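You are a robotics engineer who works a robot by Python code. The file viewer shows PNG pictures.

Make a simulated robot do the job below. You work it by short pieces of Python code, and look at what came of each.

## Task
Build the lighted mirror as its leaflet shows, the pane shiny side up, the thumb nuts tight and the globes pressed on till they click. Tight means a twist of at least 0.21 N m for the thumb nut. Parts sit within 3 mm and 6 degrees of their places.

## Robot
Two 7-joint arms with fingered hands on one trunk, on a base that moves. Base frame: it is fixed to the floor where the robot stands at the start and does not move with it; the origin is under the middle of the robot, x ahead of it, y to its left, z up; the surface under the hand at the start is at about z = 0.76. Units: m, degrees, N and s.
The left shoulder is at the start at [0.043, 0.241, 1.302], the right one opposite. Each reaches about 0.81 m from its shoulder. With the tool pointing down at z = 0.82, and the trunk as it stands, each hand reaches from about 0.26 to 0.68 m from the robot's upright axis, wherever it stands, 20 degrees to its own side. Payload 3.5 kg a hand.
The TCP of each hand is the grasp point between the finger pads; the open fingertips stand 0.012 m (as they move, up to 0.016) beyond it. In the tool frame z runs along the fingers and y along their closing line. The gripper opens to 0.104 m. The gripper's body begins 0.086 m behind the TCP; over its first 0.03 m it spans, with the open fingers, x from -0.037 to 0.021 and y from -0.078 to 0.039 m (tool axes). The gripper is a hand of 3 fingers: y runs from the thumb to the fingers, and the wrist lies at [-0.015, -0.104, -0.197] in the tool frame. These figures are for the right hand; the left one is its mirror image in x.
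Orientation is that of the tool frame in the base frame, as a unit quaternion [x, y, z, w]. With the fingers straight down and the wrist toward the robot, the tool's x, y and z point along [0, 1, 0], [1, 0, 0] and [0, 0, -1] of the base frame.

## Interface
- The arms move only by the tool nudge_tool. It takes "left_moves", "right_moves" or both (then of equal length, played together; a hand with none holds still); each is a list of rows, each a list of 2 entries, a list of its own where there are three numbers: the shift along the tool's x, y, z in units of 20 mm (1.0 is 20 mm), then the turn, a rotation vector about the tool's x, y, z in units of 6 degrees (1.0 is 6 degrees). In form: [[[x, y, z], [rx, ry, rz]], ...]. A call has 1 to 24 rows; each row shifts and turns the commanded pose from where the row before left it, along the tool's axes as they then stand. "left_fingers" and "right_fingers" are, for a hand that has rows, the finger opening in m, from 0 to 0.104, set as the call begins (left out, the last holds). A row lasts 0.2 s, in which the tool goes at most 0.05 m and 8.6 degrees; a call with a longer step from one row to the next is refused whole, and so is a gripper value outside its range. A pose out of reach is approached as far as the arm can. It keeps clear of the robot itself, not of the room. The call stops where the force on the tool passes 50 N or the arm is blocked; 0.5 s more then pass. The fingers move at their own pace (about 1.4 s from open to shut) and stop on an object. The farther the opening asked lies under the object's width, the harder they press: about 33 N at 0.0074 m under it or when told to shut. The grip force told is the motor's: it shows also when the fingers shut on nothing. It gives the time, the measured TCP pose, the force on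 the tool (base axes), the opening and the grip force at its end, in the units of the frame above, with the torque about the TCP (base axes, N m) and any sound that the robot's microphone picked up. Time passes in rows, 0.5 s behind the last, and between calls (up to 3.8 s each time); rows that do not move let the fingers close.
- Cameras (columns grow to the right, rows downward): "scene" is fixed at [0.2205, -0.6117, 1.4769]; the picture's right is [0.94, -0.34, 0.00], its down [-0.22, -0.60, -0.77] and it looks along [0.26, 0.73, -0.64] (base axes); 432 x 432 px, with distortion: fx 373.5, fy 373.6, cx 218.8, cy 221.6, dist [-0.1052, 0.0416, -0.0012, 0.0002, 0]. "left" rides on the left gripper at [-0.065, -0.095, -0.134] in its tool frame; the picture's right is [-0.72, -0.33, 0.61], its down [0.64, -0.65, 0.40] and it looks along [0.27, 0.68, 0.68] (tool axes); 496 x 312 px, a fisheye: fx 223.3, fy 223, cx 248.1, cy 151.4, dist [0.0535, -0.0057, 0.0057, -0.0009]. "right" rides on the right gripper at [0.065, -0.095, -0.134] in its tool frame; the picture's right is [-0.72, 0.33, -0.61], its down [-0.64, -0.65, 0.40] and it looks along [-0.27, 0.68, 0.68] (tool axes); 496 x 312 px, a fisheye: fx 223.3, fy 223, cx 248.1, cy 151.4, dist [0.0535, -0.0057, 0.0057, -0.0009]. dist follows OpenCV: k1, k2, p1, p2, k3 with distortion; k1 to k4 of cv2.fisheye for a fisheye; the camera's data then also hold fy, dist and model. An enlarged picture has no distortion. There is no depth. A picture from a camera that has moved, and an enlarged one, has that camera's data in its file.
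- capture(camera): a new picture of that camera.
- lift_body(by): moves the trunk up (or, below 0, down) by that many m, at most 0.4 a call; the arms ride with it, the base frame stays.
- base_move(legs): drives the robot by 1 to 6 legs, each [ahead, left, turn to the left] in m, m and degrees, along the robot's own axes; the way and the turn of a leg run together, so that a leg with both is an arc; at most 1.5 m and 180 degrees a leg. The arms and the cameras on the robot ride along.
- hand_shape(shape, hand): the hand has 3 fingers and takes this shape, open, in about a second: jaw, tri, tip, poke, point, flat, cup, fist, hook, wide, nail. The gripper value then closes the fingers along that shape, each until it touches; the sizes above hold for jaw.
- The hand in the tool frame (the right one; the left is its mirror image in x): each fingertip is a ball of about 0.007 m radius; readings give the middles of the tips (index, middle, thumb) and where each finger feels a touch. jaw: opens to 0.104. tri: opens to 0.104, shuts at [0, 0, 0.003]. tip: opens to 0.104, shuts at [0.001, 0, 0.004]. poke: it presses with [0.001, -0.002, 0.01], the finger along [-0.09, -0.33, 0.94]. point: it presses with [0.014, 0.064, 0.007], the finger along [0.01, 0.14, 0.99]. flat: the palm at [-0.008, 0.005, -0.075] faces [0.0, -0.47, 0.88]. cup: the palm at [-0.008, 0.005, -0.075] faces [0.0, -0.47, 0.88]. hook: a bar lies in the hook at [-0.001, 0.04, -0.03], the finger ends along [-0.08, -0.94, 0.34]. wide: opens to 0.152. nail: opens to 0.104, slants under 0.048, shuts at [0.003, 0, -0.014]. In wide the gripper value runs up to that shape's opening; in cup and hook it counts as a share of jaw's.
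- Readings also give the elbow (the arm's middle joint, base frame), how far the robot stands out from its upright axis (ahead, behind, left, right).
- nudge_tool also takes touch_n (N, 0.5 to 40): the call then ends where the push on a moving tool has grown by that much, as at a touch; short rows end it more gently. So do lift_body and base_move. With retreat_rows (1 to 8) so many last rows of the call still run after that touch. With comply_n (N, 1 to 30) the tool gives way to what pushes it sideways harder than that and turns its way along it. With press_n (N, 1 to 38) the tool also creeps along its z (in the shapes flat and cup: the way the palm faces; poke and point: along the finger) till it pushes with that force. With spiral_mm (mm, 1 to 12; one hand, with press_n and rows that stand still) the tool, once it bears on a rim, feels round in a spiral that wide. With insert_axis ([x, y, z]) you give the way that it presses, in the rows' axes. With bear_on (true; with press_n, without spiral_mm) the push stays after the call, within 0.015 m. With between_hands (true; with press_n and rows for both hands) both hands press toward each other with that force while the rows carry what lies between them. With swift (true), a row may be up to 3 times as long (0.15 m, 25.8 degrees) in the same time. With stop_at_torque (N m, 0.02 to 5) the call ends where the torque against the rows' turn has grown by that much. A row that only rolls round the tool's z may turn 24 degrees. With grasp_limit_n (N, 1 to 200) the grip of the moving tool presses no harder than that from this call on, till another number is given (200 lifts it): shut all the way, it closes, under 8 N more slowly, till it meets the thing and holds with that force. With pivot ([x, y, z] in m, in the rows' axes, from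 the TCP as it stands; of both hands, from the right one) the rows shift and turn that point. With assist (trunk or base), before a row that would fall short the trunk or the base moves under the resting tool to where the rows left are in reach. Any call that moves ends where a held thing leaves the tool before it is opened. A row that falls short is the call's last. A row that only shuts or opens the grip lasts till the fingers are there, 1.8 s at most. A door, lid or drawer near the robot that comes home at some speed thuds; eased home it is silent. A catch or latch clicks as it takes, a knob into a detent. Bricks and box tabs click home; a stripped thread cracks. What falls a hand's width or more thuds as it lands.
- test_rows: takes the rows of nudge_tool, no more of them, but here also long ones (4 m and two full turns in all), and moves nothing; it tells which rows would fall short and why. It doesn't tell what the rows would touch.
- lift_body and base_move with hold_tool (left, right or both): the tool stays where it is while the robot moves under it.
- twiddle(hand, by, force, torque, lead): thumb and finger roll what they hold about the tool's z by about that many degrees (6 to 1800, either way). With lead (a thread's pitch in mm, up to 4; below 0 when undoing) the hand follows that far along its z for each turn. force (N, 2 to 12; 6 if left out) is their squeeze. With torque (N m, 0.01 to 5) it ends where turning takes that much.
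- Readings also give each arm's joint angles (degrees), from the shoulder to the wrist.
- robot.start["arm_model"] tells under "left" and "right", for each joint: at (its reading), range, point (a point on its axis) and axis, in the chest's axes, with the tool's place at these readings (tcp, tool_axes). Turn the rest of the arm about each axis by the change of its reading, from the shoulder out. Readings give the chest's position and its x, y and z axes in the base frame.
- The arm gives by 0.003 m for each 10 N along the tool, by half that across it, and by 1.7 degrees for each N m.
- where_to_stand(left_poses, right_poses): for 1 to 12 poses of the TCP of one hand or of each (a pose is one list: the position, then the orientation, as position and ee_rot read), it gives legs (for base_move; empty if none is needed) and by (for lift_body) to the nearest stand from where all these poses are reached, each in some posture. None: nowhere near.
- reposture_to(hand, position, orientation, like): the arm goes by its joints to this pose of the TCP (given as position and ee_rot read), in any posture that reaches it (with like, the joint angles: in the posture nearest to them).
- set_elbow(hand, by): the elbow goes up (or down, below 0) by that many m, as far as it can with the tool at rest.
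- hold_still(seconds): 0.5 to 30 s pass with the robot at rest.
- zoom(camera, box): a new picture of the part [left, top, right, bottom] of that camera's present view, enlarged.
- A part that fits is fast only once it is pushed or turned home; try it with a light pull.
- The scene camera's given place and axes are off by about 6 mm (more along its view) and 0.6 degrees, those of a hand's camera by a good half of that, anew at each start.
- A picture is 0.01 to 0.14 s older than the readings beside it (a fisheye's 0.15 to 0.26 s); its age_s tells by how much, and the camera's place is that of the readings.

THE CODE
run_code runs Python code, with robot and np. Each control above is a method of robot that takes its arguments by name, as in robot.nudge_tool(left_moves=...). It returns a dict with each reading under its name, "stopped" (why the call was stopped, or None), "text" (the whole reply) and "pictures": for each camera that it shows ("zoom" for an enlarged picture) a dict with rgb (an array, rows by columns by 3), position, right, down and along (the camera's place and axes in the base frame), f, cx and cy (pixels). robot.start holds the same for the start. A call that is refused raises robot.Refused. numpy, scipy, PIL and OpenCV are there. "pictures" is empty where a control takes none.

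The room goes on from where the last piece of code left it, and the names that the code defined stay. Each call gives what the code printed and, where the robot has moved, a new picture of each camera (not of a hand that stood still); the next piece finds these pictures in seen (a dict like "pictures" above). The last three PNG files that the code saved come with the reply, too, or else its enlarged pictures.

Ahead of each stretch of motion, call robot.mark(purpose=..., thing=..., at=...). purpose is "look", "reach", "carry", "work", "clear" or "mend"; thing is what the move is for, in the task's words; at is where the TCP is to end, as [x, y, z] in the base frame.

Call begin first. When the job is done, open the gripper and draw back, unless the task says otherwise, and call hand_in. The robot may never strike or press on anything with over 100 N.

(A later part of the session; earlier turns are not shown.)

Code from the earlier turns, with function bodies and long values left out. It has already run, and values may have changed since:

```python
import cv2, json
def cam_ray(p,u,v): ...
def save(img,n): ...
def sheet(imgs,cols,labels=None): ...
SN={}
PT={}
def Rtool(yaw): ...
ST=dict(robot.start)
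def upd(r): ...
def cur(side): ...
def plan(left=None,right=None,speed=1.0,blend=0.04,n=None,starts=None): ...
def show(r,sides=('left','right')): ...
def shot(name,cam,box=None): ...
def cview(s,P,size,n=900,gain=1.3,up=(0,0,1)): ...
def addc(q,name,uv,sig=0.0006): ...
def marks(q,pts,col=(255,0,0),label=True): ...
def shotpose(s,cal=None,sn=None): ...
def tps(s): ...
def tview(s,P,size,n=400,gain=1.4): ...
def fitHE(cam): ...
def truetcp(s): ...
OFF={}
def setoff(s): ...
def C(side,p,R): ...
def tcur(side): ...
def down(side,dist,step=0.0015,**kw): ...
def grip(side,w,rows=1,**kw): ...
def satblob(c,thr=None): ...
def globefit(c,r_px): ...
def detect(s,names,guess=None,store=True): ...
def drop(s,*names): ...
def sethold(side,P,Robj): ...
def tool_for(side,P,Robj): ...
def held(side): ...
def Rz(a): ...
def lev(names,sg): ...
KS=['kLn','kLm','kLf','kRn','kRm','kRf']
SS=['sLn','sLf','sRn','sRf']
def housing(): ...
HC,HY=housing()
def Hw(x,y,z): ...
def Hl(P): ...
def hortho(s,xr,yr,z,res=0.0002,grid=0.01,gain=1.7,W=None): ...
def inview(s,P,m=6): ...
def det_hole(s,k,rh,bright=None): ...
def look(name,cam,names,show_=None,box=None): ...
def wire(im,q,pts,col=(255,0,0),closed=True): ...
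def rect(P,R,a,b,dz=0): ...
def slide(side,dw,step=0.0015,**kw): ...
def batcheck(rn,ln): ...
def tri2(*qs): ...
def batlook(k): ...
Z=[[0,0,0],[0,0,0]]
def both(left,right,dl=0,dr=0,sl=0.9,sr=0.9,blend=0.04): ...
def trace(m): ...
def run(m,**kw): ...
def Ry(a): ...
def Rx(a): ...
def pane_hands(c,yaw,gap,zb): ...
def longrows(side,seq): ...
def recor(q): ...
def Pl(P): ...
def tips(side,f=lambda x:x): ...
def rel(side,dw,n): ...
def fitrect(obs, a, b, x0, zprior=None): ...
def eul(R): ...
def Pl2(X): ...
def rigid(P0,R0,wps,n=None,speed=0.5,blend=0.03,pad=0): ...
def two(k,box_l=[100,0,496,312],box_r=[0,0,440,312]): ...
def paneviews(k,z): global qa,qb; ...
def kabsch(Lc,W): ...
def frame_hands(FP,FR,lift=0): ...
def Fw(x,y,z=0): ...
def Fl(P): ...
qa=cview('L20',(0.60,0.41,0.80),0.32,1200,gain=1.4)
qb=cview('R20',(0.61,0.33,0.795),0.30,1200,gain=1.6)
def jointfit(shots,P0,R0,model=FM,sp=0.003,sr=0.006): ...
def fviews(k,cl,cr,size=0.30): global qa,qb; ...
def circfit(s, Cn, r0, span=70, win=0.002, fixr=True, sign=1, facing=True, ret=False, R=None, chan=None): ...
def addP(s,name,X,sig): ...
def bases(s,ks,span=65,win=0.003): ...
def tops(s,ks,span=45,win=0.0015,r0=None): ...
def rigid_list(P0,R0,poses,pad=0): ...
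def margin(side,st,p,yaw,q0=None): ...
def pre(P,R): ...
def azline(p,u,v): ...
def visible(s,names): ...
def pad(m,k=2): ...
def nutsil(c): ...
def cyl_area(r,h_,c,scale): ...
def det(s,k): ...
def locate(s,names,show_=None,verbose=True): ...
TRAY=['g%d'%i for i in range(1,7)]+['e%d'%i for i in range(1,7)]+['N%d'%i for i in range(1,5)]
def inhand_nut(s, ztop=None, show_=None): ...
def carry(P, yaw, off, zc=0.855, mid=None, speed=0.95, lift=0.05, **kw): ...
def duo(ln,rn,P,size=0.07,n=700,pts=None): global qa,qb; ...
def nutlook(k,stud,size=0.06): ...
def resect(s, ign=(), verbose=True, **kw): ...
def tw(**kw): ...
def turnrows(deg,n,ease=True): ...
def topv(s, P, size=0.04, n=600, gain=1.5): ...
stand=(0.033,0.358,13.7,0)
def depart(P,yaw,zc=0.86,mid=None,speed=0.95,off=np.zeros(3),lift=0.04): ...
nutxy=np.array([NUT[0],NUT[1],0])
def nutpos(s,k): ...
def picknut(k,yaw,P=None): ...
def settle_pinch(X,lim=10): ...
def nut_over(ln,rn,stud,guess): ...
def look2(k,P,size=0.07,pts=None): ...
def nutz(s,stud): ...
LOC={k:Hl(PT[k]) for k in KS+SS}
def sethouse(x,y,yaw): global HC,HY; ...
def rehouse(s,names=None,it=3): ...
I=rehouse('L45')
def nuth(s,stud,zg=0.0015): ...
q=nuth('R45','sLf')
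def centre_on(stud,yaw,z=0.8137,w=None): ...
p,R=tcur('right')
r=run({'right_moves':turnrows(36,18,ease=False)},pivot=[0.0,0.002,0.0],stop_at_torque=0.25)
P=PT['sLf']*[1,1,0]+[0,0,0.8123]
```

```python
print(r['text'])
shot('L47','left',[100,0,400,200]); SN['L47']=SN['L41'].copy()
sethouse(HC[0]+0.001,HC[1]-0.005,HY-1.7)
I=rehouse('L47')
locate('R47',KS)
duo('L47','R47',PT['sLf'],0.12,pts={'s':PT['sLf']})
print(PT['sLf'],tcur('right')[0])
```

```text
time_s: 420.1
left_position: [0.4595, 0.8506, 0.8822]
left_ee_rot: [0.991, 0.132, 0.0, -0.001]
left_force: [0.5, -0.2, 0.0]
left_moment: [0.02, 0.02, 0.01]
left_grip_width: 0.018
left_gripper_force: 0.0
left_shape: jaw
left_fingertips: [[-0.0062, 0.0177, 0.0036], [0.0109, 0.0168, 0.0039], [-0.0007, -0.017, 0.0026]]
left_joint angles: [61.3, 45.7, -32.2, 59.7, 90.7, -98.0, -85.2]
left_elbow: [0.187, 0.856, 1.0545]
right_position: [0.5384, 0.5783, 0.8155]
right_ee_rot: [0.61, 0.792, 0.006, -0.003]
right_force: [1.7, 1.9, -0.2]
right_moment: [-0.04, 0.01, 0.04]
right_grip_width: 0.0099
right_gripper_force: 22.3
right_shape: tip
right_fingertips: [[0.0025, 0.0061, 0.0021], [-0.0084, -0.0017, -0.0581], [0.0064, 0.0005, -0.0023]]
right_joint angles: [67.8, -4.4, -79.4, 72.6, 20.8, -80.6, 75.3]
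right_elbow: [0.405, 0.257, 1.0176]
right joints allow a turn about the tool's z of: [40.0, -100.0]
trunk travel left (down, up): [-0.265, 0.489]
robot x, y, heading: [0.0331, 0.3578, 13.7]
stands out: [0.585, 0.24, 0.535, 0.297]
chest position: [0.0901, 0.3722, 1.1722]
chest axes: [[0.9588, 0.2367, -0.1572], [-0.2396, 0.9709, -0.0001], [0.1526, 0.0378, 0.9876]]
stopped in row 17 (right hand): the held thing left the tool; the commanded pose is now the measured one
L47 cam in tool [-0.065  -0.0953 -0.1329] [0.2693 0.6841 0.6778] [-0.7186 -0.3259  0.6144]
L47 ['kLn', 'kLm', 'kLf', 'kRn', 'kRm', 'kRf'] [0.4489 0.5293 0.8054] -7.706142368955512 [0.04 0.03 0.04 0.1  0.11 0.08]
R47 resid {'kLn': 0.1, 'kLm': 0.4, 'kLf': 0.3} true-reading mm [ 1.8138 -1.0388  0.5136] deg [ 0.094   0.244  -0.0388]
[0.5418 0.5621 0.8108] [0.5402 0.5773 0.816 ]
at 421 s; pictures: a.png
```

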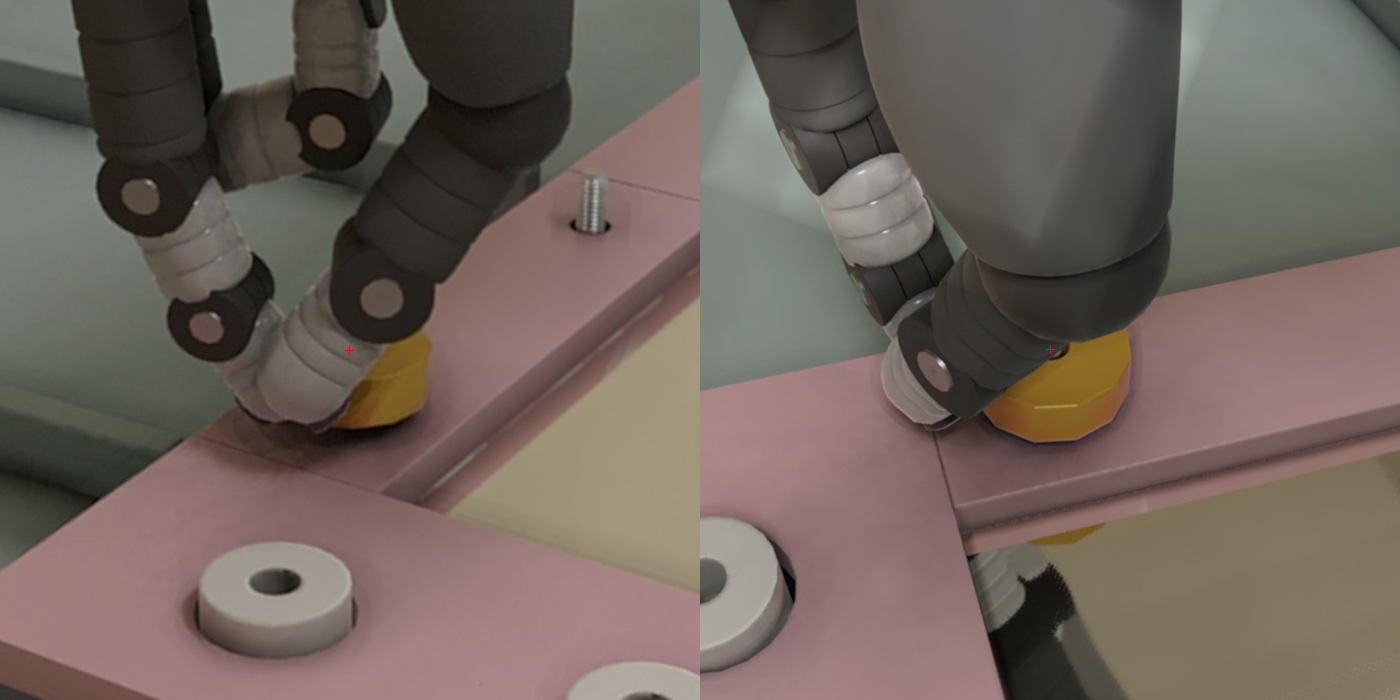

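```python
OFF['right']=(np.array([0.0014,-0.0012,0.0012]),np.eye(3))
p0,R0=cur('right')
R=Rtool(92); pT=PT['sLf']-R@np.array([0,0.002,0]); pT[2]=0.834
pc,Rc=C('right',pT,R)
m=pad(plan(right=[(p0+[0,0.005,0.008],R0),(p0+[0,0.005,0.02],Rtool(25)),(pc,Rc)],speed=0.95,blend=0.008),1)
print(len(m['right_moves']),robot.test_rows(**m)['text'][:200])
robot.mark(purpose='mend',thing='thumb nut',at=list(map(float,pc)))
r=run(m)
r=upd(robot.hand_shape(shape='tri',hand='right')); show(r,['right']); print(ST['right_fingertips'])
r=grip('right',0.040,1)
look2(48,PT['sLf'],0.12,{'s':PT['sLf']})
p,R=tcur('right'); print(R.T@(PT['sLf']+[0,0,0.0014]-p))
```

```text
14 every row is in reach
right fingertips at the last pose, as now bent (base frame): [[0.539, 0.566, 0.828], [0.549, 0.556, 0.887], [0.535, 0.556, 0.831]]
t 423.7 stopped: None
  right [0.5417 0.5586 0.8309] yaw 91.8 tilt 0.26 F [0.2, -0.7, -0.3] M [0.04, -0.05, 0.0] w 0.0009 g 21.9 q [77.0, 7.2, -81.1, 64.8, 83.9, -51.9, -27.2]
  | right joints allow a turn about the tool's z of: [130.0, -30.0]
t 424.6 stopped: None
  right [0.5417 0.5586 0.831 ] yaw 92.2 tilt 0.26 F [-1.4, -0.5, 0.4] M [0.02, -0.02, 0.0] w 0.0951 g 0.0 q [77.0, 7.0, -81.0, 64.5, 84.3, -52.2, -28.0]
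[[0.0074, 0.0503, 0.005], [-0.0093, 0.0503, 0.0038], [0.0011, -0.0542, 0.003]]
t 426.4 stopped: None
  right [0.5418 0.5586 0.831 ] yaw 92.2 tilt 0.26 F [-0.9, 0.3, -0.5] M [-0.01, 0.01, -0.01] w 0.0372 g 0.1 q [77.0, 7.0, -81.0, 64.5, 84.3, -52.1, -28.0]
  | left_mean force: [0.05, -0.11, -0.07]
  | right_mean force: [-0.03, 0.02, 0.09]
  | right joints allow a turn about the tool's z of: [130.0, -30.0]
  tips [[0.0081, 0.0261, 0.0041], [-0.0089, 0.0259, 0.0036], [0.0002, -0.0236, 0.0028]]
L48 cam in tool [-0.0648 -0.095  -0.133 ] [0.2694 0.684  0.6779] [-0.7185 -0.3259  0.6145]
R48 cam in tool [ 0.0641 -0.0949 -0.1351] [-0.2697  0.6845  0.6772] [-0.7174  0.3263 -0.6155]
R48 resid {'kLn': 0.1, 'kLm': 0.1, 'kLf': 0.0} true-reading mm [ 0.9837 -1.6499  0.6856] deg [-0.1514 -0.0982 -0.0578]
[0.0008 0.0052 0.0195]
at 426 s; pictures: scene, right, a.png
```

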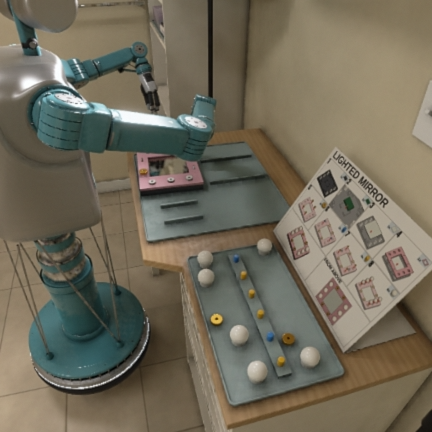

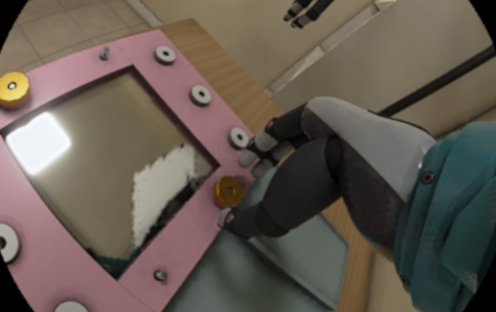

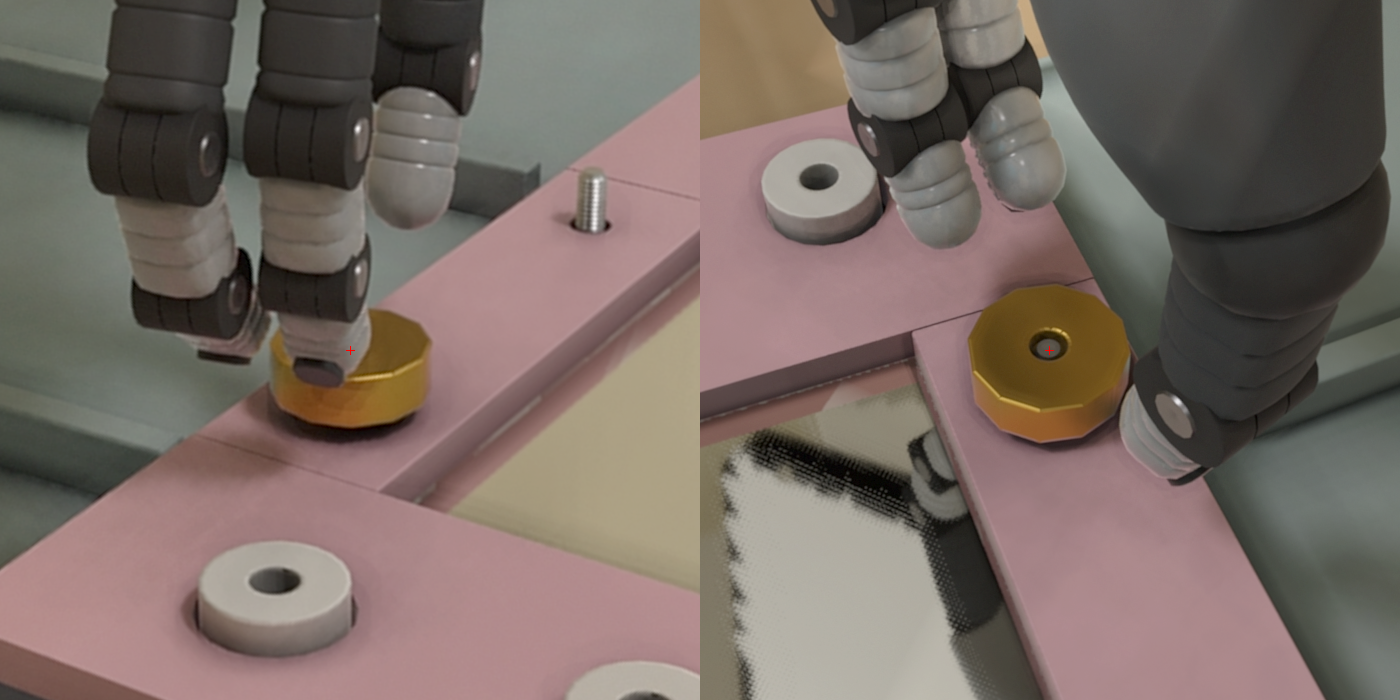

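```python
p,R=tcur('right'); X=R.T@(PT['sLf']+[0,0,0.0014]-p); d=X-np.array([-0.0002,0.003,0.0013])
robot.mark(purpose='work',thing='thumb nut',at=list(map(float,cur('right')[0]+R@d)))
r=run({'right_moves':rel('right',R@d,4)+[Z]},touch_n=4)
shot('R49','right',[0,0,400,312]); locate('R49',KS)
p,R=tcur('right'); print(R.T@(PT['sLf']+[0,0,0.0014]-p))
save(cview('R49',PT['sLf'],0.08,600)['rgb'],'a.png')
```

```text
t 427.7 stopped: None
  right [0.5414 0.5607 0.8122] yaw 92.2 tilt 0.23 F [0.2, 0.0, -0.1] M [0.0, -0.01, -0.01] w 0.0406 g 0.1 q [75.2, 5.9, -81.1, 61.9, 84.0, -50.9, -30.1]
  | right joints allow a turn about the tool's z of: [120.0, -30.0]
R49 cam in tool [ 0.0638 -0.0954 -0.1375] [-0.2676  0.6843  0.6783] [-0.7192  0.3266 -0.6133]
R49 resid {'kLn': 0.1, 'kLm': 0.1, 'kLf': 0.1} true-reading mm [ 0.6753 -2.223   2.8805] deg [-0.1825  0.0132 -0.0152]
[0.0002 0.0037 0.0028]
at 428 s; pictures: scene, right, a.png
```

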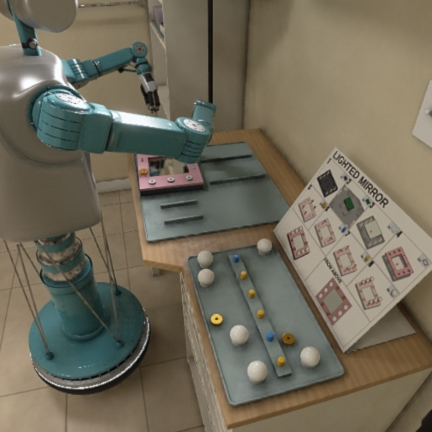

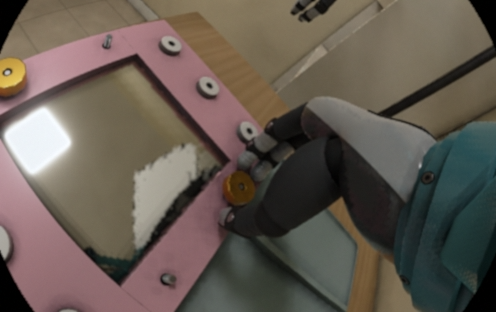

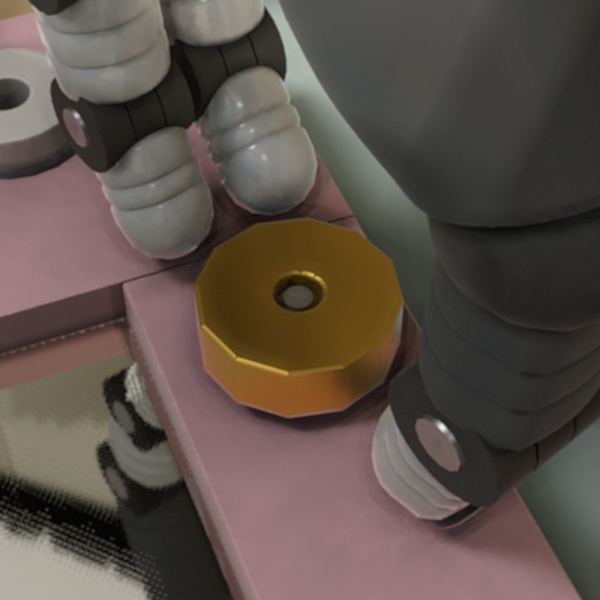

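```python
r=run({'right_moves':[[[0,0.03,0.07],[0,0,0]],Z,Z,Z,Z]},right_fingers=0.0,grasp_limit_n=22); print(ST['right_fingertips'])
if ST['right_gripper_force']>15 and ST['right_grip_width']>0.015:
    r=run({'right_moves':turnrows(24,12,ease=False)},pivot=[0.0,0.002,0.0],stop_at_torque=0.25); print(ST['right_fingertips'])
    shot('R50','right',[0,0,400,312]); locate('R50',KS)
    P=PT['sLf']*[1,1,0]+[0,0,0.8123]
    save(sheet([topv(s,P,n=500) for s in ['R49','R50']],2),'a.png')
```

```text
t 429.2 stopped: None
  right [0.5402 0.5616 0.8113] yaw 92.2 tilt 0.26 F [0.2, 1.6, 0.5] M [-0.01, 0.0, 0.02] w 0.0194 g 18.8 q [75.1, 5.8, -81.1, 61.8, 84.0, -50.7, -30.2]
  | left_mean force: [-0.07, -0.19, 0.08]
  | right_mean force: [0.05, 1.28, 0.17]
  | right_touch: [[0.0078, 0.0137, 0.004], [-0.0072, 0.0112, 0.0043], [0.001, -0.0124, 0.0033]]
  | right joints allow a turn about the tool's z of: [120.0, -30.0]
[[0.0099, 0.0185, 0.0045], [-0.0095, 0.0153, 0.0044], [0.0006, -0.0176, 0.0034]]
t 432.7 stopped: None
  right [0.5418 0.5598 0.812 ] yaw 68.3 tilt 0.47 F [4.3, -0.9, -0.2] M [0.05, 0.03, 0.28] w 0.0147 g 21.4 q [75.5, 9.2, -86.3, 74.7, 57.8, -47.7, 15.6]
  | right_touch: [[0.0063, 0.0139, 0.0042], [-0.0064, 0.0108, 0.0032], [-0.0004, -0.0117, 0.0023]]
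  | right joints allow a turn about the tool's z of: [100.0, -50.0]
[[0.0089, 0.0156, 0.0037], [-0.0092, 0.0121, 0.0027], [-0.0027, -0.014, 0.0027]]
R50 cam in tool [ 0.0622 -0.0949 -0.1349] [-0.2673  0.6839  0.6788] [-0.7193  0.3271 -0.6128]
R50 resid {'kLn': 0.6, 'kLm': 0.7, 'kLf': 0.4} true-reading mm [ 0.7727 -1.6038  1.1236] deg [-0.2986 -0.1858  0.5507]
at 433 s; pictures: scene, right, a.png
```

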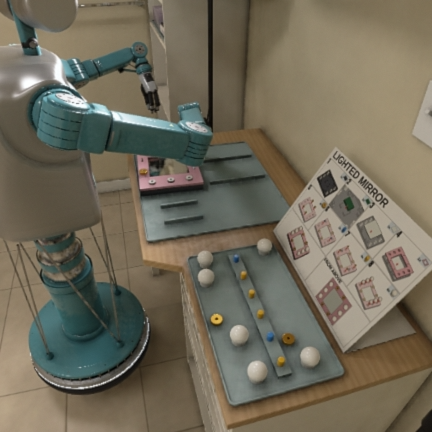

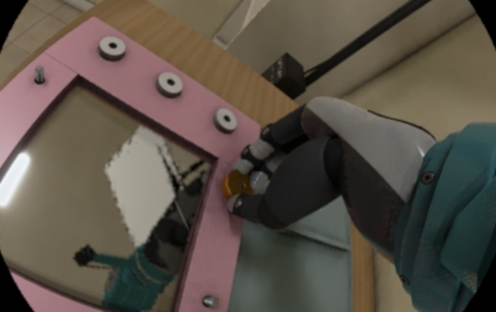

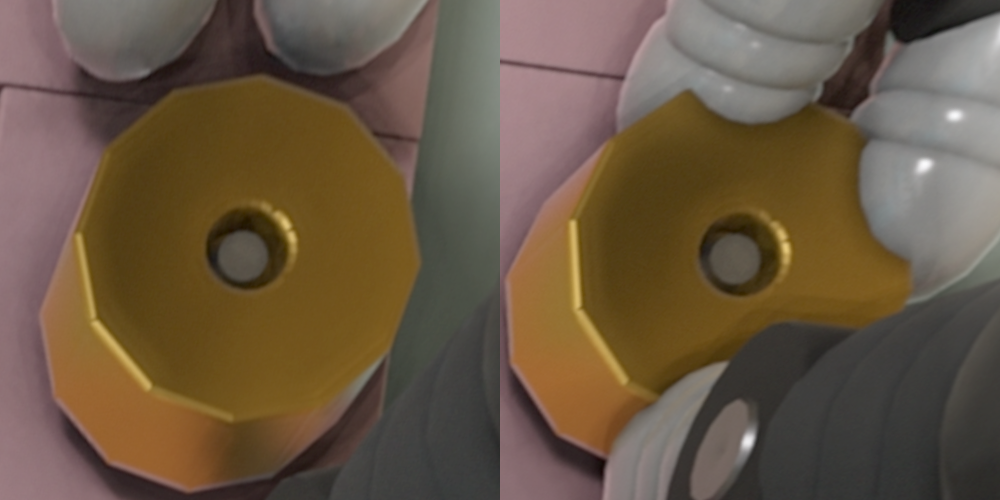

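```python
robot.mark(purpose='clear',thing='thumb nut',at=list(map(float,cur('right')[0])))
grip('right',0.041,1)
OFF['right']=(np.array([0.0006,-0.0003,0.001]),np.eye(3))
m,pc=depart(PT['n4']*[1,1,0]+[0,0,0.85],72,mid=(0.46,0.24,65),off=nutxy,zc=0.865)
print(len(m['right_moves']),robot.test_rows(**m)['text'][:300])
robot.mark(purpose='reach',thing='thumb nut',at=[float(pc[0]),float(pc[1]),0.778])
r=run(m)
r=upd(robot.hand_shape(shape='tip',hand='right')); show(r,['right'])
TRAY.remove('N1')
shot('R51','right'); locate('R51',TRAY,'b.png')
shot('L51','left',[100,0,400,200]); SN['L51']=SN['L41'].copy(); rehouse('L51')
print(tcur('right')[0]+tcur('right')[1]@nutxy-PT['n4'], nutpos('R51','n4')-PT['n4'])
save(hortho('R51',(0.34,0.48),(-0.22,-0.06),0.772),'a.png') if False else save(topv('R51',PT['n4']*[1,1,0]+[0,0,0.768],0.16,600),'a.png')
```

```text
t 435.2 stopped: None
  right [0.5422 0.5597 0.8121] yaw 68.8 tilt 0.47 F [-0.3, -0.7, 0.4] M [-0.01, -0.01, -0.05] w 0.0412 g 0.1 q [75.5, 9.2, -86.2, 74.4, 58.4, -47.5, 14.7]
  | left_mean force: [-0.38, 0.08, 0.04]
  | right_mean force: [1.11, -0.31, 0.25]
  | right_touch: [-, -, [0.0037, -0.033, 0.0112]]
  | right joints allow a turn about the tool's z of: [100.0, -50.0]
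  tips [[0.0084, 0.0279, 0.0035], [-0.0087, 0.0284, 0.0042], [0.0002, -0.0288, 0.0027]]
21 every row is in reach
right fingertips at the last pose, as now bent (base frame): [[0.385, -0.102, 0.848], [0.402, -0.108, 0.847], [0.375, -0.159, 0.849]]
t 439.5 stopped: None
  right [ 0.3867 -0.1318  0.8535] yaw 71.4 tilt 0.23 F [-0.5, 0.2, -0.1] M [-0.01, 0.01, -0.04] w 0.0408 g 0.0 q [82.7, 114.6, -106.1, 91.5, 139.1, -62.2, -104.7]
  | left_mean force: [-0.18, -0.02, 0.12]
  | right_mean force: [0.19, -0.15, -0.03]
  | right joints allow a turn about the tool's z of: [100.0, -120.0]
t 440.4 stopped: None
  right [ 0.3866 -0.1317  0.8536] yaw 71.4 tilt 0.36 F [0.0, 0.0, 0.5] M [0.01, -0.01, 0.01] w 0.0949 g 0.0 q [82.6, 114.7, -106.0, 91.7, 139.0, -62.1, -104.5]
R51 cam in tool [ 0.0645 -0.0942 -0.1368] [-0.2686  0.6816  0.6806] [-0.7201  0.3272 -0.6119]
R51 resid {'g2': 0.1, 'g3': 0.4, 'g4': 0.4, 'e4': 0.2, 'e5': 0.6, 'N4': 0.7} true-reading mm [ 0.6343 -0.4613  0.4912] deg [-0.3487  0.1138 -0.1579]
L51 cam in tool [-0.0648 -0.095  -0.133 ] [0.2695 0.684  0.6779] [-0.7184 -0.3259  0.6145]
L51 ['kLn', 'kLm', 'kLf', 'kRn', 'kRm', 'kRf'] [0.4489 0.5291 0.8054] -7.716208634657734 [0.05 0.03 0.04 0.12 0.13 0.09]
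[-0.0096  0.0042  0.0754] [-0.      0.     -0.0004]
at 475 s; pictures: scene, right, b.png, a.png
```

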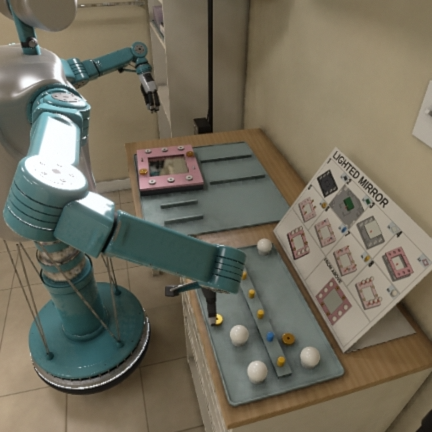

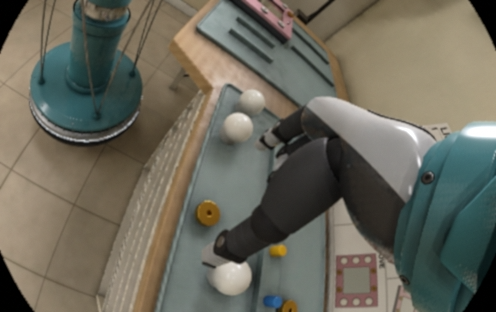

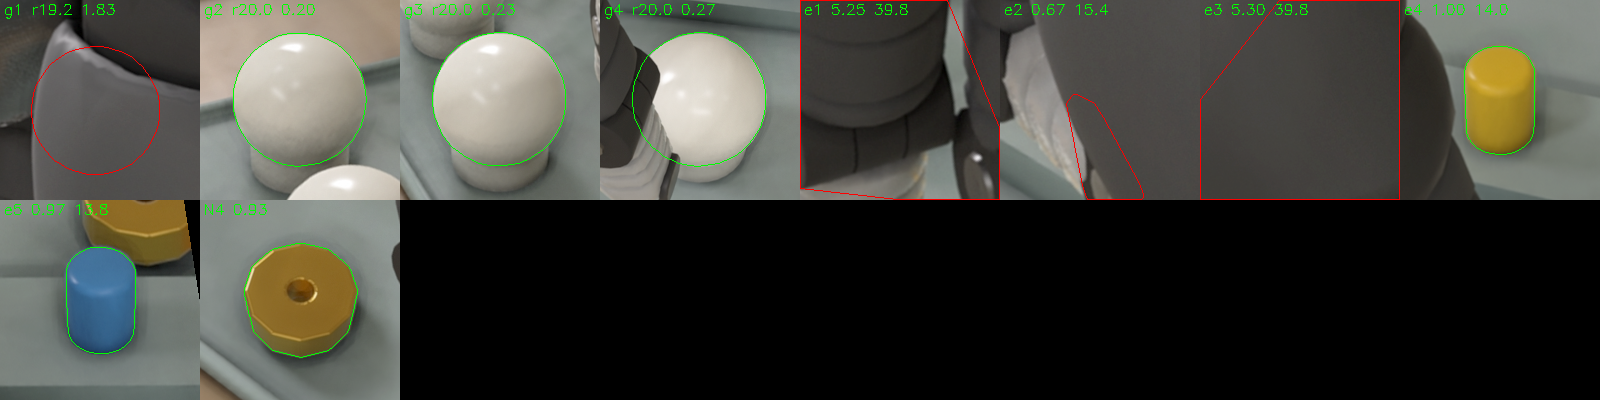

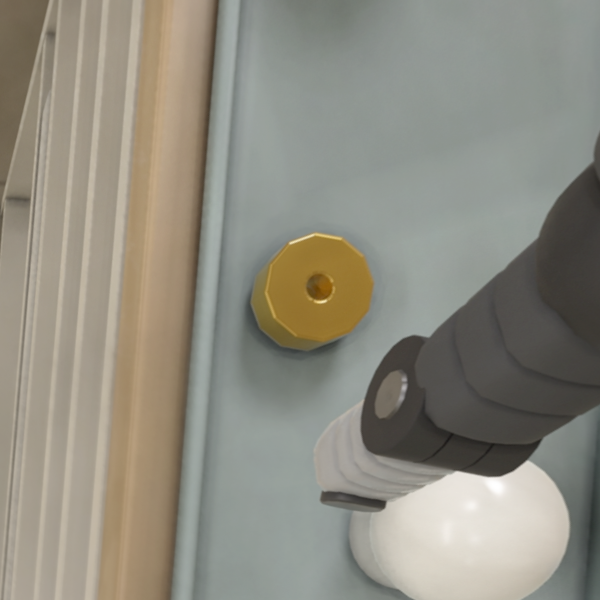

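```python
def picknut(k,yaw,P=None,z=0.7805,**kw):
    P=PT[k] if P is None else P
    R=Rtool(yaw); pT=P-R@nutxy; pT[2]=z
    pc,Rc=C('right',pT,R); p0,R0=cur('right')
    m=pad(plan(right=[((pc[0],pc[1],pc[2]+0.03),Rc),(pc,Rc)],speed=0.5,blend=0.015),1)
    r=run(m,**kw)
    print('err',tcur('right')[0]-pT)
    return r
r=picknut('n4',72,right_fingers=0.041)
shot('R52','right',[0,0,400,312]); locate('R52',TRAY)
X,im=inhand_nut('R52'); print(X); save(im,'a.png')
```

```text
t 478.5 stopped: None
  right [ 0.3939 -0.1381  0.7762] yaw 72.3 tilt 0.16 F [0.2, -0.6, 2.0] M [-0.02, 0.0, -0.02] w 0.031 g 0.6 q [87.8, 103.5, -125.0, 79.6, 150.9, -55.8, -119.6]
  | right_touch: [[0.0011, 0.012, 0.0021], -, [0.001, -0.0143, 0.0036]]
  | right joints allow a turn about the tool's z of: [90.0, -110.0]
err [-0.0024 -0.0021 -0.0038]
R52 cam in tool [ 0.0627 -0.0963 -0.1384] [-0.268   0.6848  0.6776] [-0.7195  0.3254 -0.6135]
R52 resid {'g2': 0.1, 'g3': 0.1, 'g4': 0.4, 'e4': 0.1, 'e5': 0.5} true-reading mm [ 1.4484 -0.9523  1.3118] deg [-0.0675  0.0545  0.0379]
[-0.0013  0.0007 -0.0011]
at 479 s; pictures: scene, right, a.png
```

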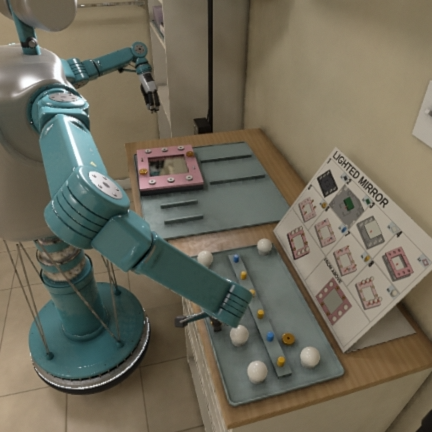

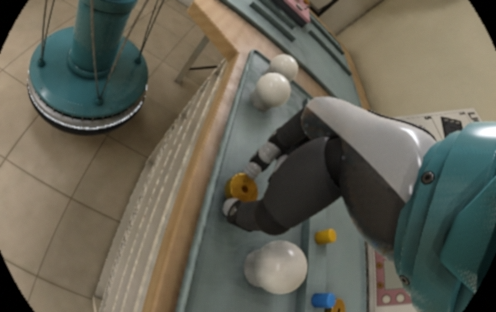

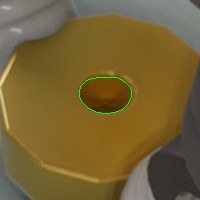

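```python
r=run({'right_moves':[Z,Z,Z]},right_fingers=0.0,grasp_limit_n=10,press_n=2); print(ST['right_fingertips'])
shot('R53','right',[0,0,400,312]); locate('R53',TRAY)
X,im=inhand_nut('R53'); print(X,tcur('right')[0]); save(tview('R53',(0,0,0.004),0.07,600)['rgb'],'a.png')
print([(y,round(float(margin('right',stand,PT['sRf']+[0,0,0.003],y)[2]))) for y in range(10,140,15)])
```

```text
t 479.5 stopped: None
  right [ 0.3945 -0.1386  0.7778] yaw 72.3 tilt 0.26 F [0.0, 1.1, -0.1] M [-0.01, 0.02, 0.0] w 0.0261 g 9.9 q [87.7, 103.6, -124.9, 79.7, 150.8, -55.8, -119.5]
  | left_mean force: [0.15, 0.38, 0.11]
  | right_mean force: [-0.18, -0.31, 2.18]
  | right_touch: [[-0.0003, 0.0124, 0.0036], -, [-0.0007, -0.0133, 0.0026]]
  | right joints allow a turn about the tool's z of: [90.0, -110.0]
[[-0.0007, 0.016, 0.0031], [-0.0089, -0.0032, -0.0585], [0.001, -0.0203, 0.0021]]
R53 cam in tool [ 0.0636 -0.0955 -0.1375] [-0.2674  0.6844  0.6783] [-0.7196  0.3263 -0.6129]
R53 resid {'g2': 0.1, 'g3': 0.1, 'g4': 0.4, 'e4': 0.1, 'e5': 0.5} true-reading mm [0.726  0.0665 0.5569] deg [-0.1534  0.0626  0.062 ]
[-0.0004 -0.0003 -0.0002] [ 0.3952 -0.1385  0.7784]
[(10, 22), (25, 30), (40, 34), (55, 38), (70, 39), (85, 39), (100, 39), (115, 36), (130, 32)]
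at 480 s; pictures: scene, right, a.png
```

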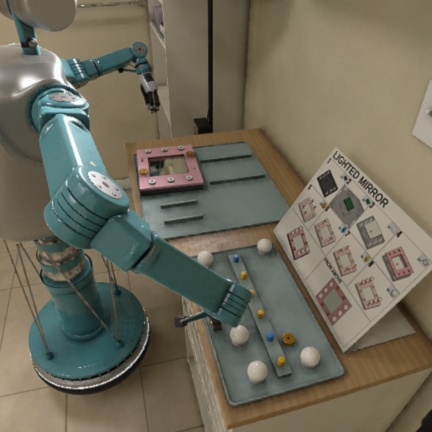

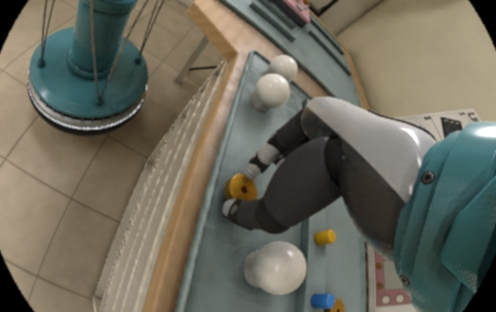

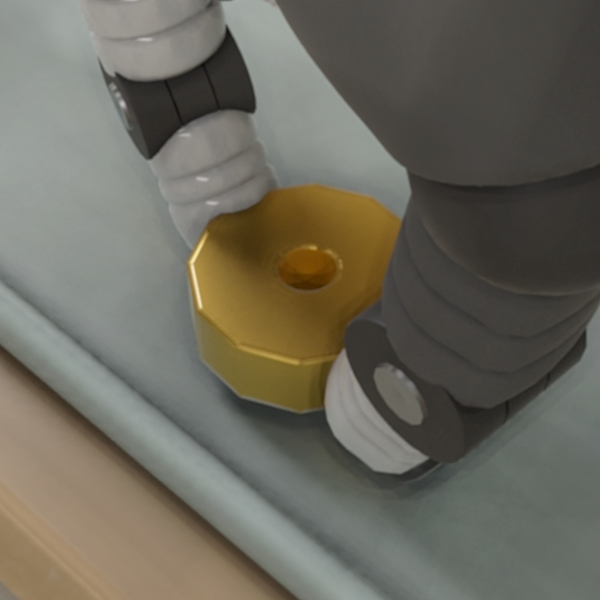

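```python
TRAY.remove('N4')
OFF['right']=(np.array([0.001,-0.001,0.001]),np.eye(3))
XN=np.array([-0.0004,0.0003,-0.0002])
m=carry(PT['sLn']+[0,0,0.025],88,XN,zc=0.865,mid=(0.43,0.24,75))
print(len(m['right_moves']),robot.test_rows(**m)['text'][:200])
robot.mark(purpose='carry',thing='thumb nut',at=list(map(float,PT['sLn']+[0,0,0.004])))
r=run(m)
look2(54,PT['sLn']+[0,0,0.01],0.08,{'s':PT['sLn'],'h':PT['sLn']+[0,0,0.025]})
p,R=tcur('right'); print(p+R@XN-PT['sLn'])
```

```text
23 every row is in reach
right fingertips at the last pose, as now bent (base frame): [[0.37, 0.603, 0.832], [0.378, 0.583, 0.893], [0.369, 0.567, 0.833]]
t 484.2 stopped: None
  right [0.372  0.5871 0.8354] yaw 87.6 tilt 0.26 F [-0.9, -0.3, -0.3] M [0.0, -0.02, -0.02] w 0.0243 g 9.9 q [72.3, 6.0, -88.7, 97.9, 51.0, -56.8, 21.0]
  | left_mean force: [0.27, -0.21, -0.49]
  | right_mean force: [-0.11, 0.04, -0.27]
  | right_touch: [[-0.0004, 0.0126, 0.0034], -, [-0.0002, -0.014, 0.0027]]
  | right joints allow a turn about the tool's z of: [100.0, -90.0]
L54 cam in tool [-0.0648 -0.0949 -0.1329] [0.2694 0.6841 0.6778] [-0.7184 -0.326   0.6145]
R54 cam in tool [ 0.0647 -0.0951 -0.1358] [-0.2669  0.6831  0.6799] [-0.7201  0.3275 -0.6117]
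R54 resid {'kLf': 0.0} true-reading mm [ 0.6273 -1.6424  1.5404] deg [-0.239   0.1037 -0.1952]
[0.0043 0.0001 0.0263]
at 484 s; pictures: scene, right, a.png
```

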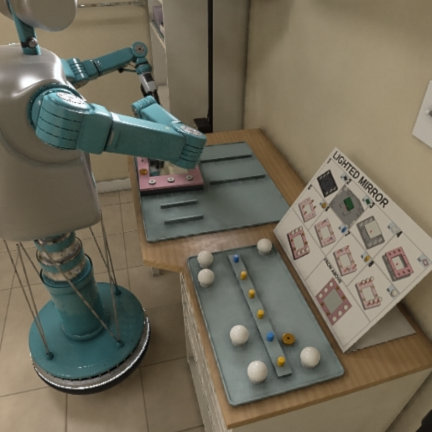

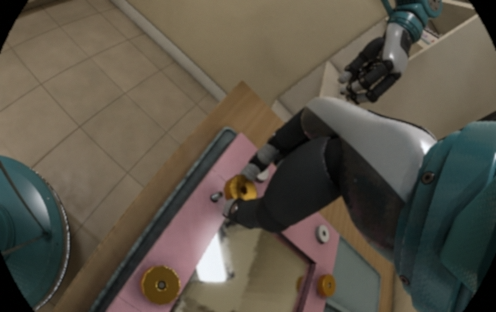

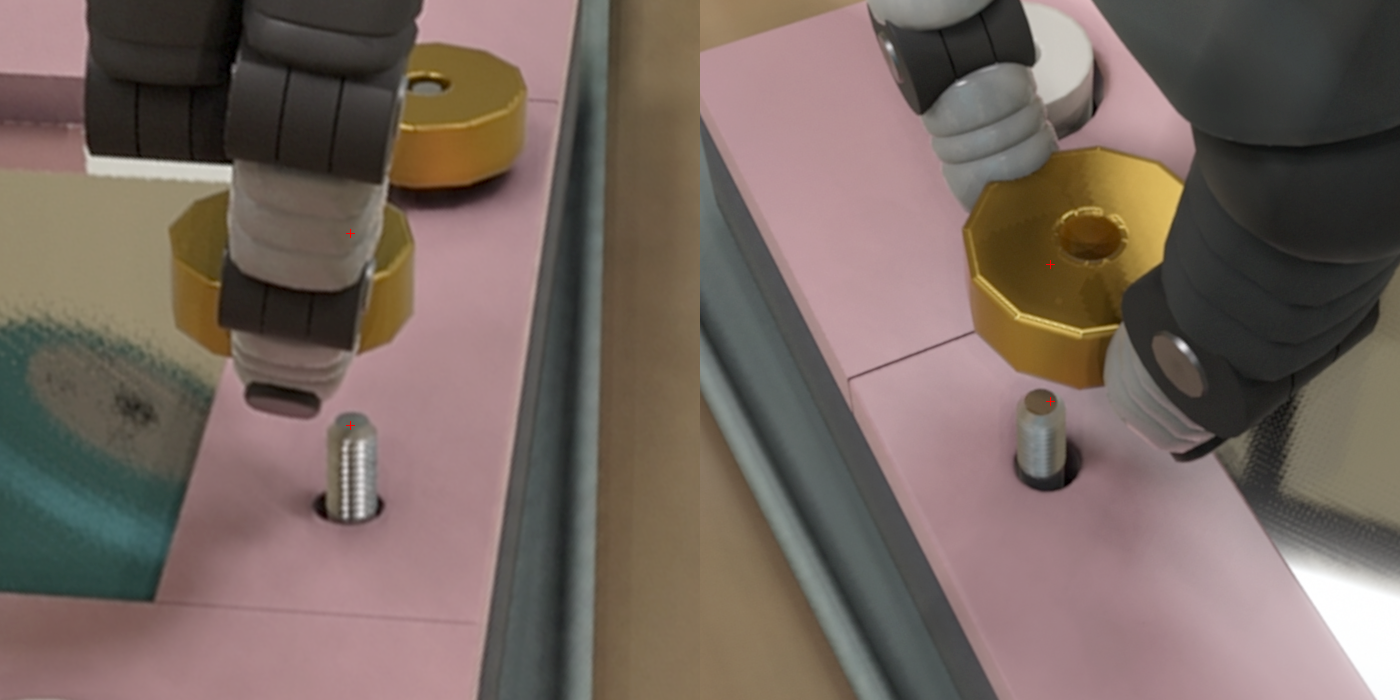

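```python
addc(qb,'sLn',(339,402),0.0008); resect('R54')
dd=cam_ray(qb,392,236); 
# re-express the ray with the corrected pose
def reray(q,uv):
    s=q['shot']; o,Rm=shotpose(s); return o,Rm@(q['corr'].T@cam_ray(q,*uv))
def tri3(*qs):
    A=np.zeros((3,3));b=np.zeros(3);rs=[]
    for q,uv in qs:
        o,dd=reray(q,uv); M=np.eye(3)-np.outer(dd,dd); A+=M; b+=M@o; rs.append((o,M))
    P=np.linalg.solve(A,b); return P,max(np.linalg.norm(M@(P-o)) for o,M in rs)
Pn,e=tri3((qa,(292.5,238)),(qb,(392,236))); Ps,e2=tri3((qa,(351,421)),(qb,(339,402)))
print(Pn-PT['sLn'],e,Ps-PT['sLn'],e2,Pn-Ps)
p,R=tcur('right'); print(R.T@(Pn-p))
```

```text
R54 resid {'kLf': 0.1, 'sLn': 0.2} true-reading mm [ 2.2016 -1.4006  0.3165] deg [-0.241   0.0458  0.0418]
[0.0067 0.0003 0.0248] 0.00035815070764606225 [-0.0002 -0.0002  0.0004] 6.433618488619177e-06 [0.0069 0.0005 0.0244]
[-0.0012  0.0002  0.0002]
at 484 s; pictures: none, as the robot has not moved
```

```python
XN=R.T@(Pn-p)
r=run({'right_moves':rel('right',[-0.0068,-0.0004,-0.0082],4)+[Z]})
look2(55,PT['sLn']+[0,0,0.006],0.07,{'s':PT['sLn'],'h':PT['sLn']+[0,0,0.016]})
p,R=tcur('right'); print(p+R@XN-PT['sLn'])
```

```text
t 485.3 stopped: None
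  right [0.3647 0.5852 0.8264] yaw 87.6 tilt 0.26 F [-0.7, 1.3, -0.4] M [0.01, 0.03, -0.02] w 0.0243 g 10.1 q [70.9, 6.1, -89.5, 98.7, 48.9, -56.7, 22.2]
  | right_touch: [[-0.0003, 0.012, 0.0033], -, [0.0005, -0.014, 0.0032]]
  | right joints allow a turn about the tool's z of: [90.0, -90.0]
L55 cam in tool [-0.0648 -0.095  -0.133 ] [0.2694 0.6841 0.6778] [-0.7184 -0.326   0.6145]
R55 cam in tool [ 0.0643 -0.0946 -0.137 ] [-0.2695  0.6839  0.678 ] [-0.7189  0.3256 -0.6142]
R55 resid {'kLf': 0.0} true-reading mm [ 0.499  -1.3409  1.7019] deg [-0.1874  0.0371 -0.2503]
[-0.0023 -0.0016  0.0171]
at 485 s; pictures: scene, right, a.png
```

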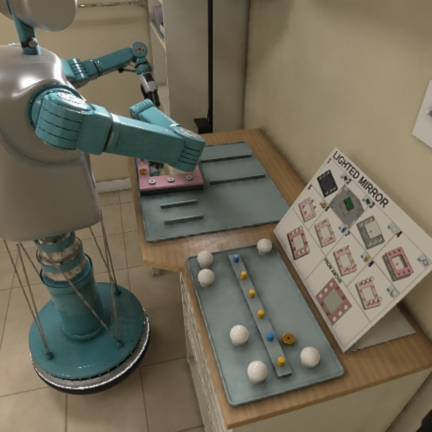

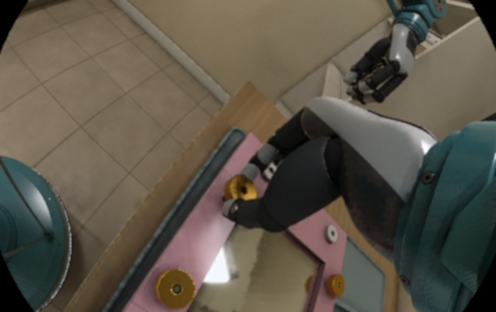

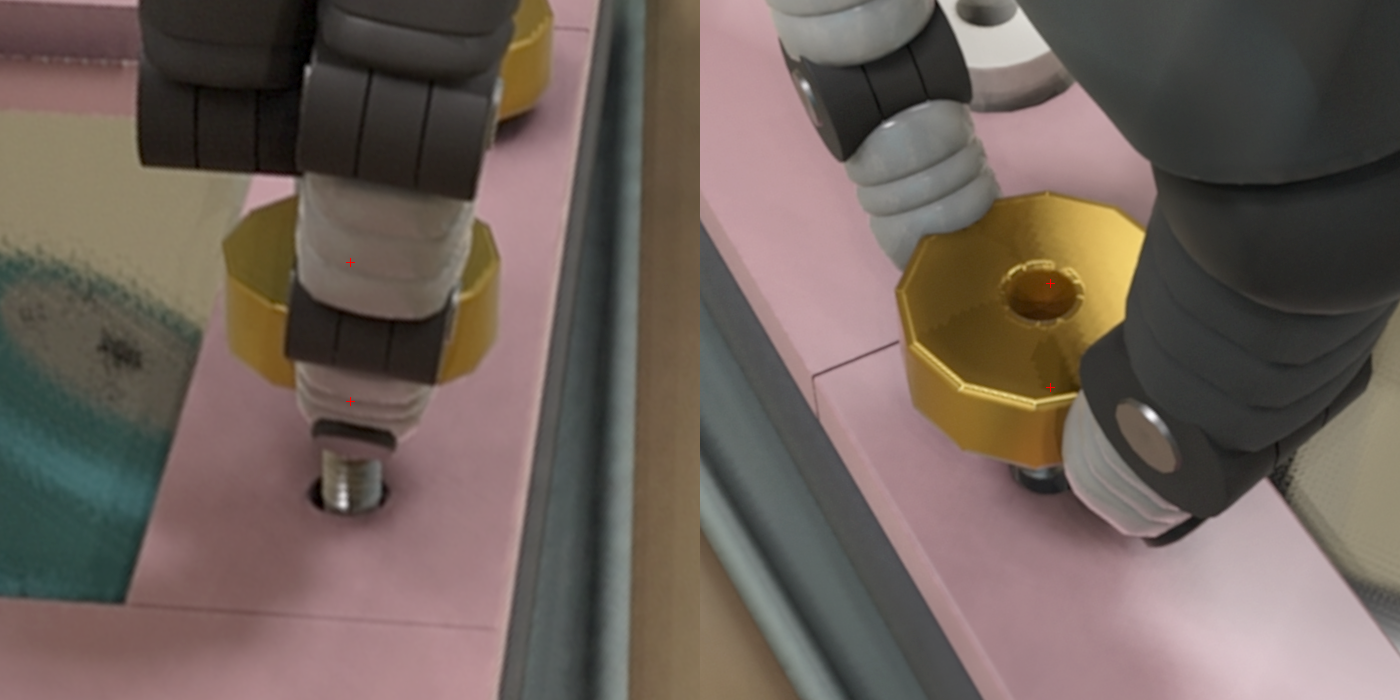

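```python
def det_stud(s,k):
    c=cview(s,PT[k]+[0,0,0.0005],0.016,200,gain=1.5); hsv=cv2.cvtColor(c['rgb'],cv2.COLOR_RGB2HSV)
    m=((hsv[...,1]<90)&(hsv[...,2]>55)).astype('u1'); m=cv2.morphologyEx(m,cv2.MORPH_OPEN,np.ones((7,7),'u1'))
    n,lab,st,cen=cv2.connectedComponentsWithStats(m)
    best=None
    for i in range(1,n):
        if 600<st[i,4]<3500 and np.hypot(*(cen[i]-100))<50: best=i
    im=c['rgb'].copy()
    if best is None: return c,None,im
    cv2.drawMarker(im,tuple(int(round(v)) for v in cen[best]),(255,0,0),cv2.MARKER_CROSS,10)
    return c,cen[best],im
I=[]
for k in ['sRn','sLf']:
    c,uv,im=det_stud('R55',k); I.append(cv2.resize(im,None,fx=2,fy=2)); print(k,uv)
    if uv is not None: addc(c,k,uv,0.001)
resect('R55')
save(sheet(I,2),'a.png')
Pn,e=tri3((qa,(361.5,252)),(qb,(342,294))); print(Pn-PT['sLn'],e)
p,R=tcur('right'); print(p+R@XN-PT['sLn'])
```

```text
sRn [ 99.3958 115.7506]
sLf [101.0701  99.7546]
R55 resid {'kLf': 0.4, 'sRn': 0.2, 'sLf': 0.8} true-reading mm [ 1.7898 -1.126   1.1574] deg [-0.0256  0.1859 -0.1211]
[-0.001  -0.0013  0.0165] 0.00025004002363221634
[-0.001  -0.0014  0.0166]
at 485 s; pictures: a.png
```

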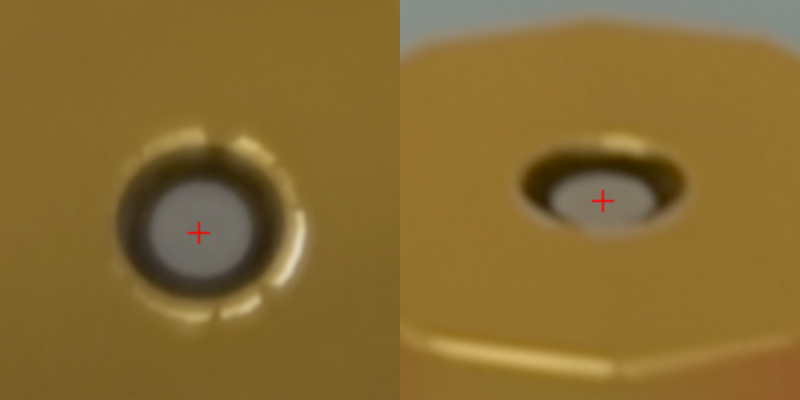

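```python
r=run({'right_moves':rel('right',[0.001,0.0013,0],1)+[Z]*11},press_n=3)
def look2(k,P,size=0.07,pts=None,studs=()):
    shot('L%d'%k,'left',[100,0,400,200]); SN['L%d'%k]=SN['L41'].copy()
    s='R%d'%k; shot(s,'right',[0,0,400,312]); locate(s,KS,verbose=not studs)
    for st in studs:
        if inview(s,PT[st]):
            c,uv,im=det_stud(s,st)
            if uv is not None: addc(c,st,uv,0.001)
    if studs: resect(s)
    duo('L%d'%k,s,P,size,pts=pts)
look2(56,PT['sLn'],0.07,{'s':PT['sLn'],'h':PT['sLn']+[0,0,0.005]},['sRn','sLf'])
p,R=tcur('right'); print(p+R@XN-PT['sLn'])
```

```text
t 487.9 stopped: None
  right [0.3652 0.5877 0.815 ] yaw 87.6 tilt 0.36 F [0.0, -0.1, 3.0] M [-0.01, -0.03, -0.01] w 0.0242 g 10.0 q [69.8, 5.7, -90.1, 97.0, 48.1, -55.2, 21.3]
  | left_mean force: [-0.14, -0.04, 0.09]
  | right_mean force: [0.07, -0.05, 0.42]
  | right_touch: [[-0.0004, 0.0128, 0.0033], -, [0.0004, -0.0138, 0.0023]]
  | right joints allow a turn about the tool's z of: [100.0, -90.0]
L56 cam in tool [-0.0648 -0.095  -0.1329] [0.2694 0.6839 0.678 ] [-0.7185 -0.326   0.6144]
R56 cam in tool [ 0.0632 -0.0957 -0.1365] [-0.2678  0.6828  0.6798] [-0.7206  0.3264 -0.6117]
R56 resid {'kLf': 0.4, 'sRn': 0.2, 'sLf': 0.7} true-reading mm [ 1.9724 -2.2172  1.206 ] deg [-0.066   0.3016 -0.1226]
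[-0.0003  0.      0.0052]
at 488 s; pictures: scene, right, a.png
```

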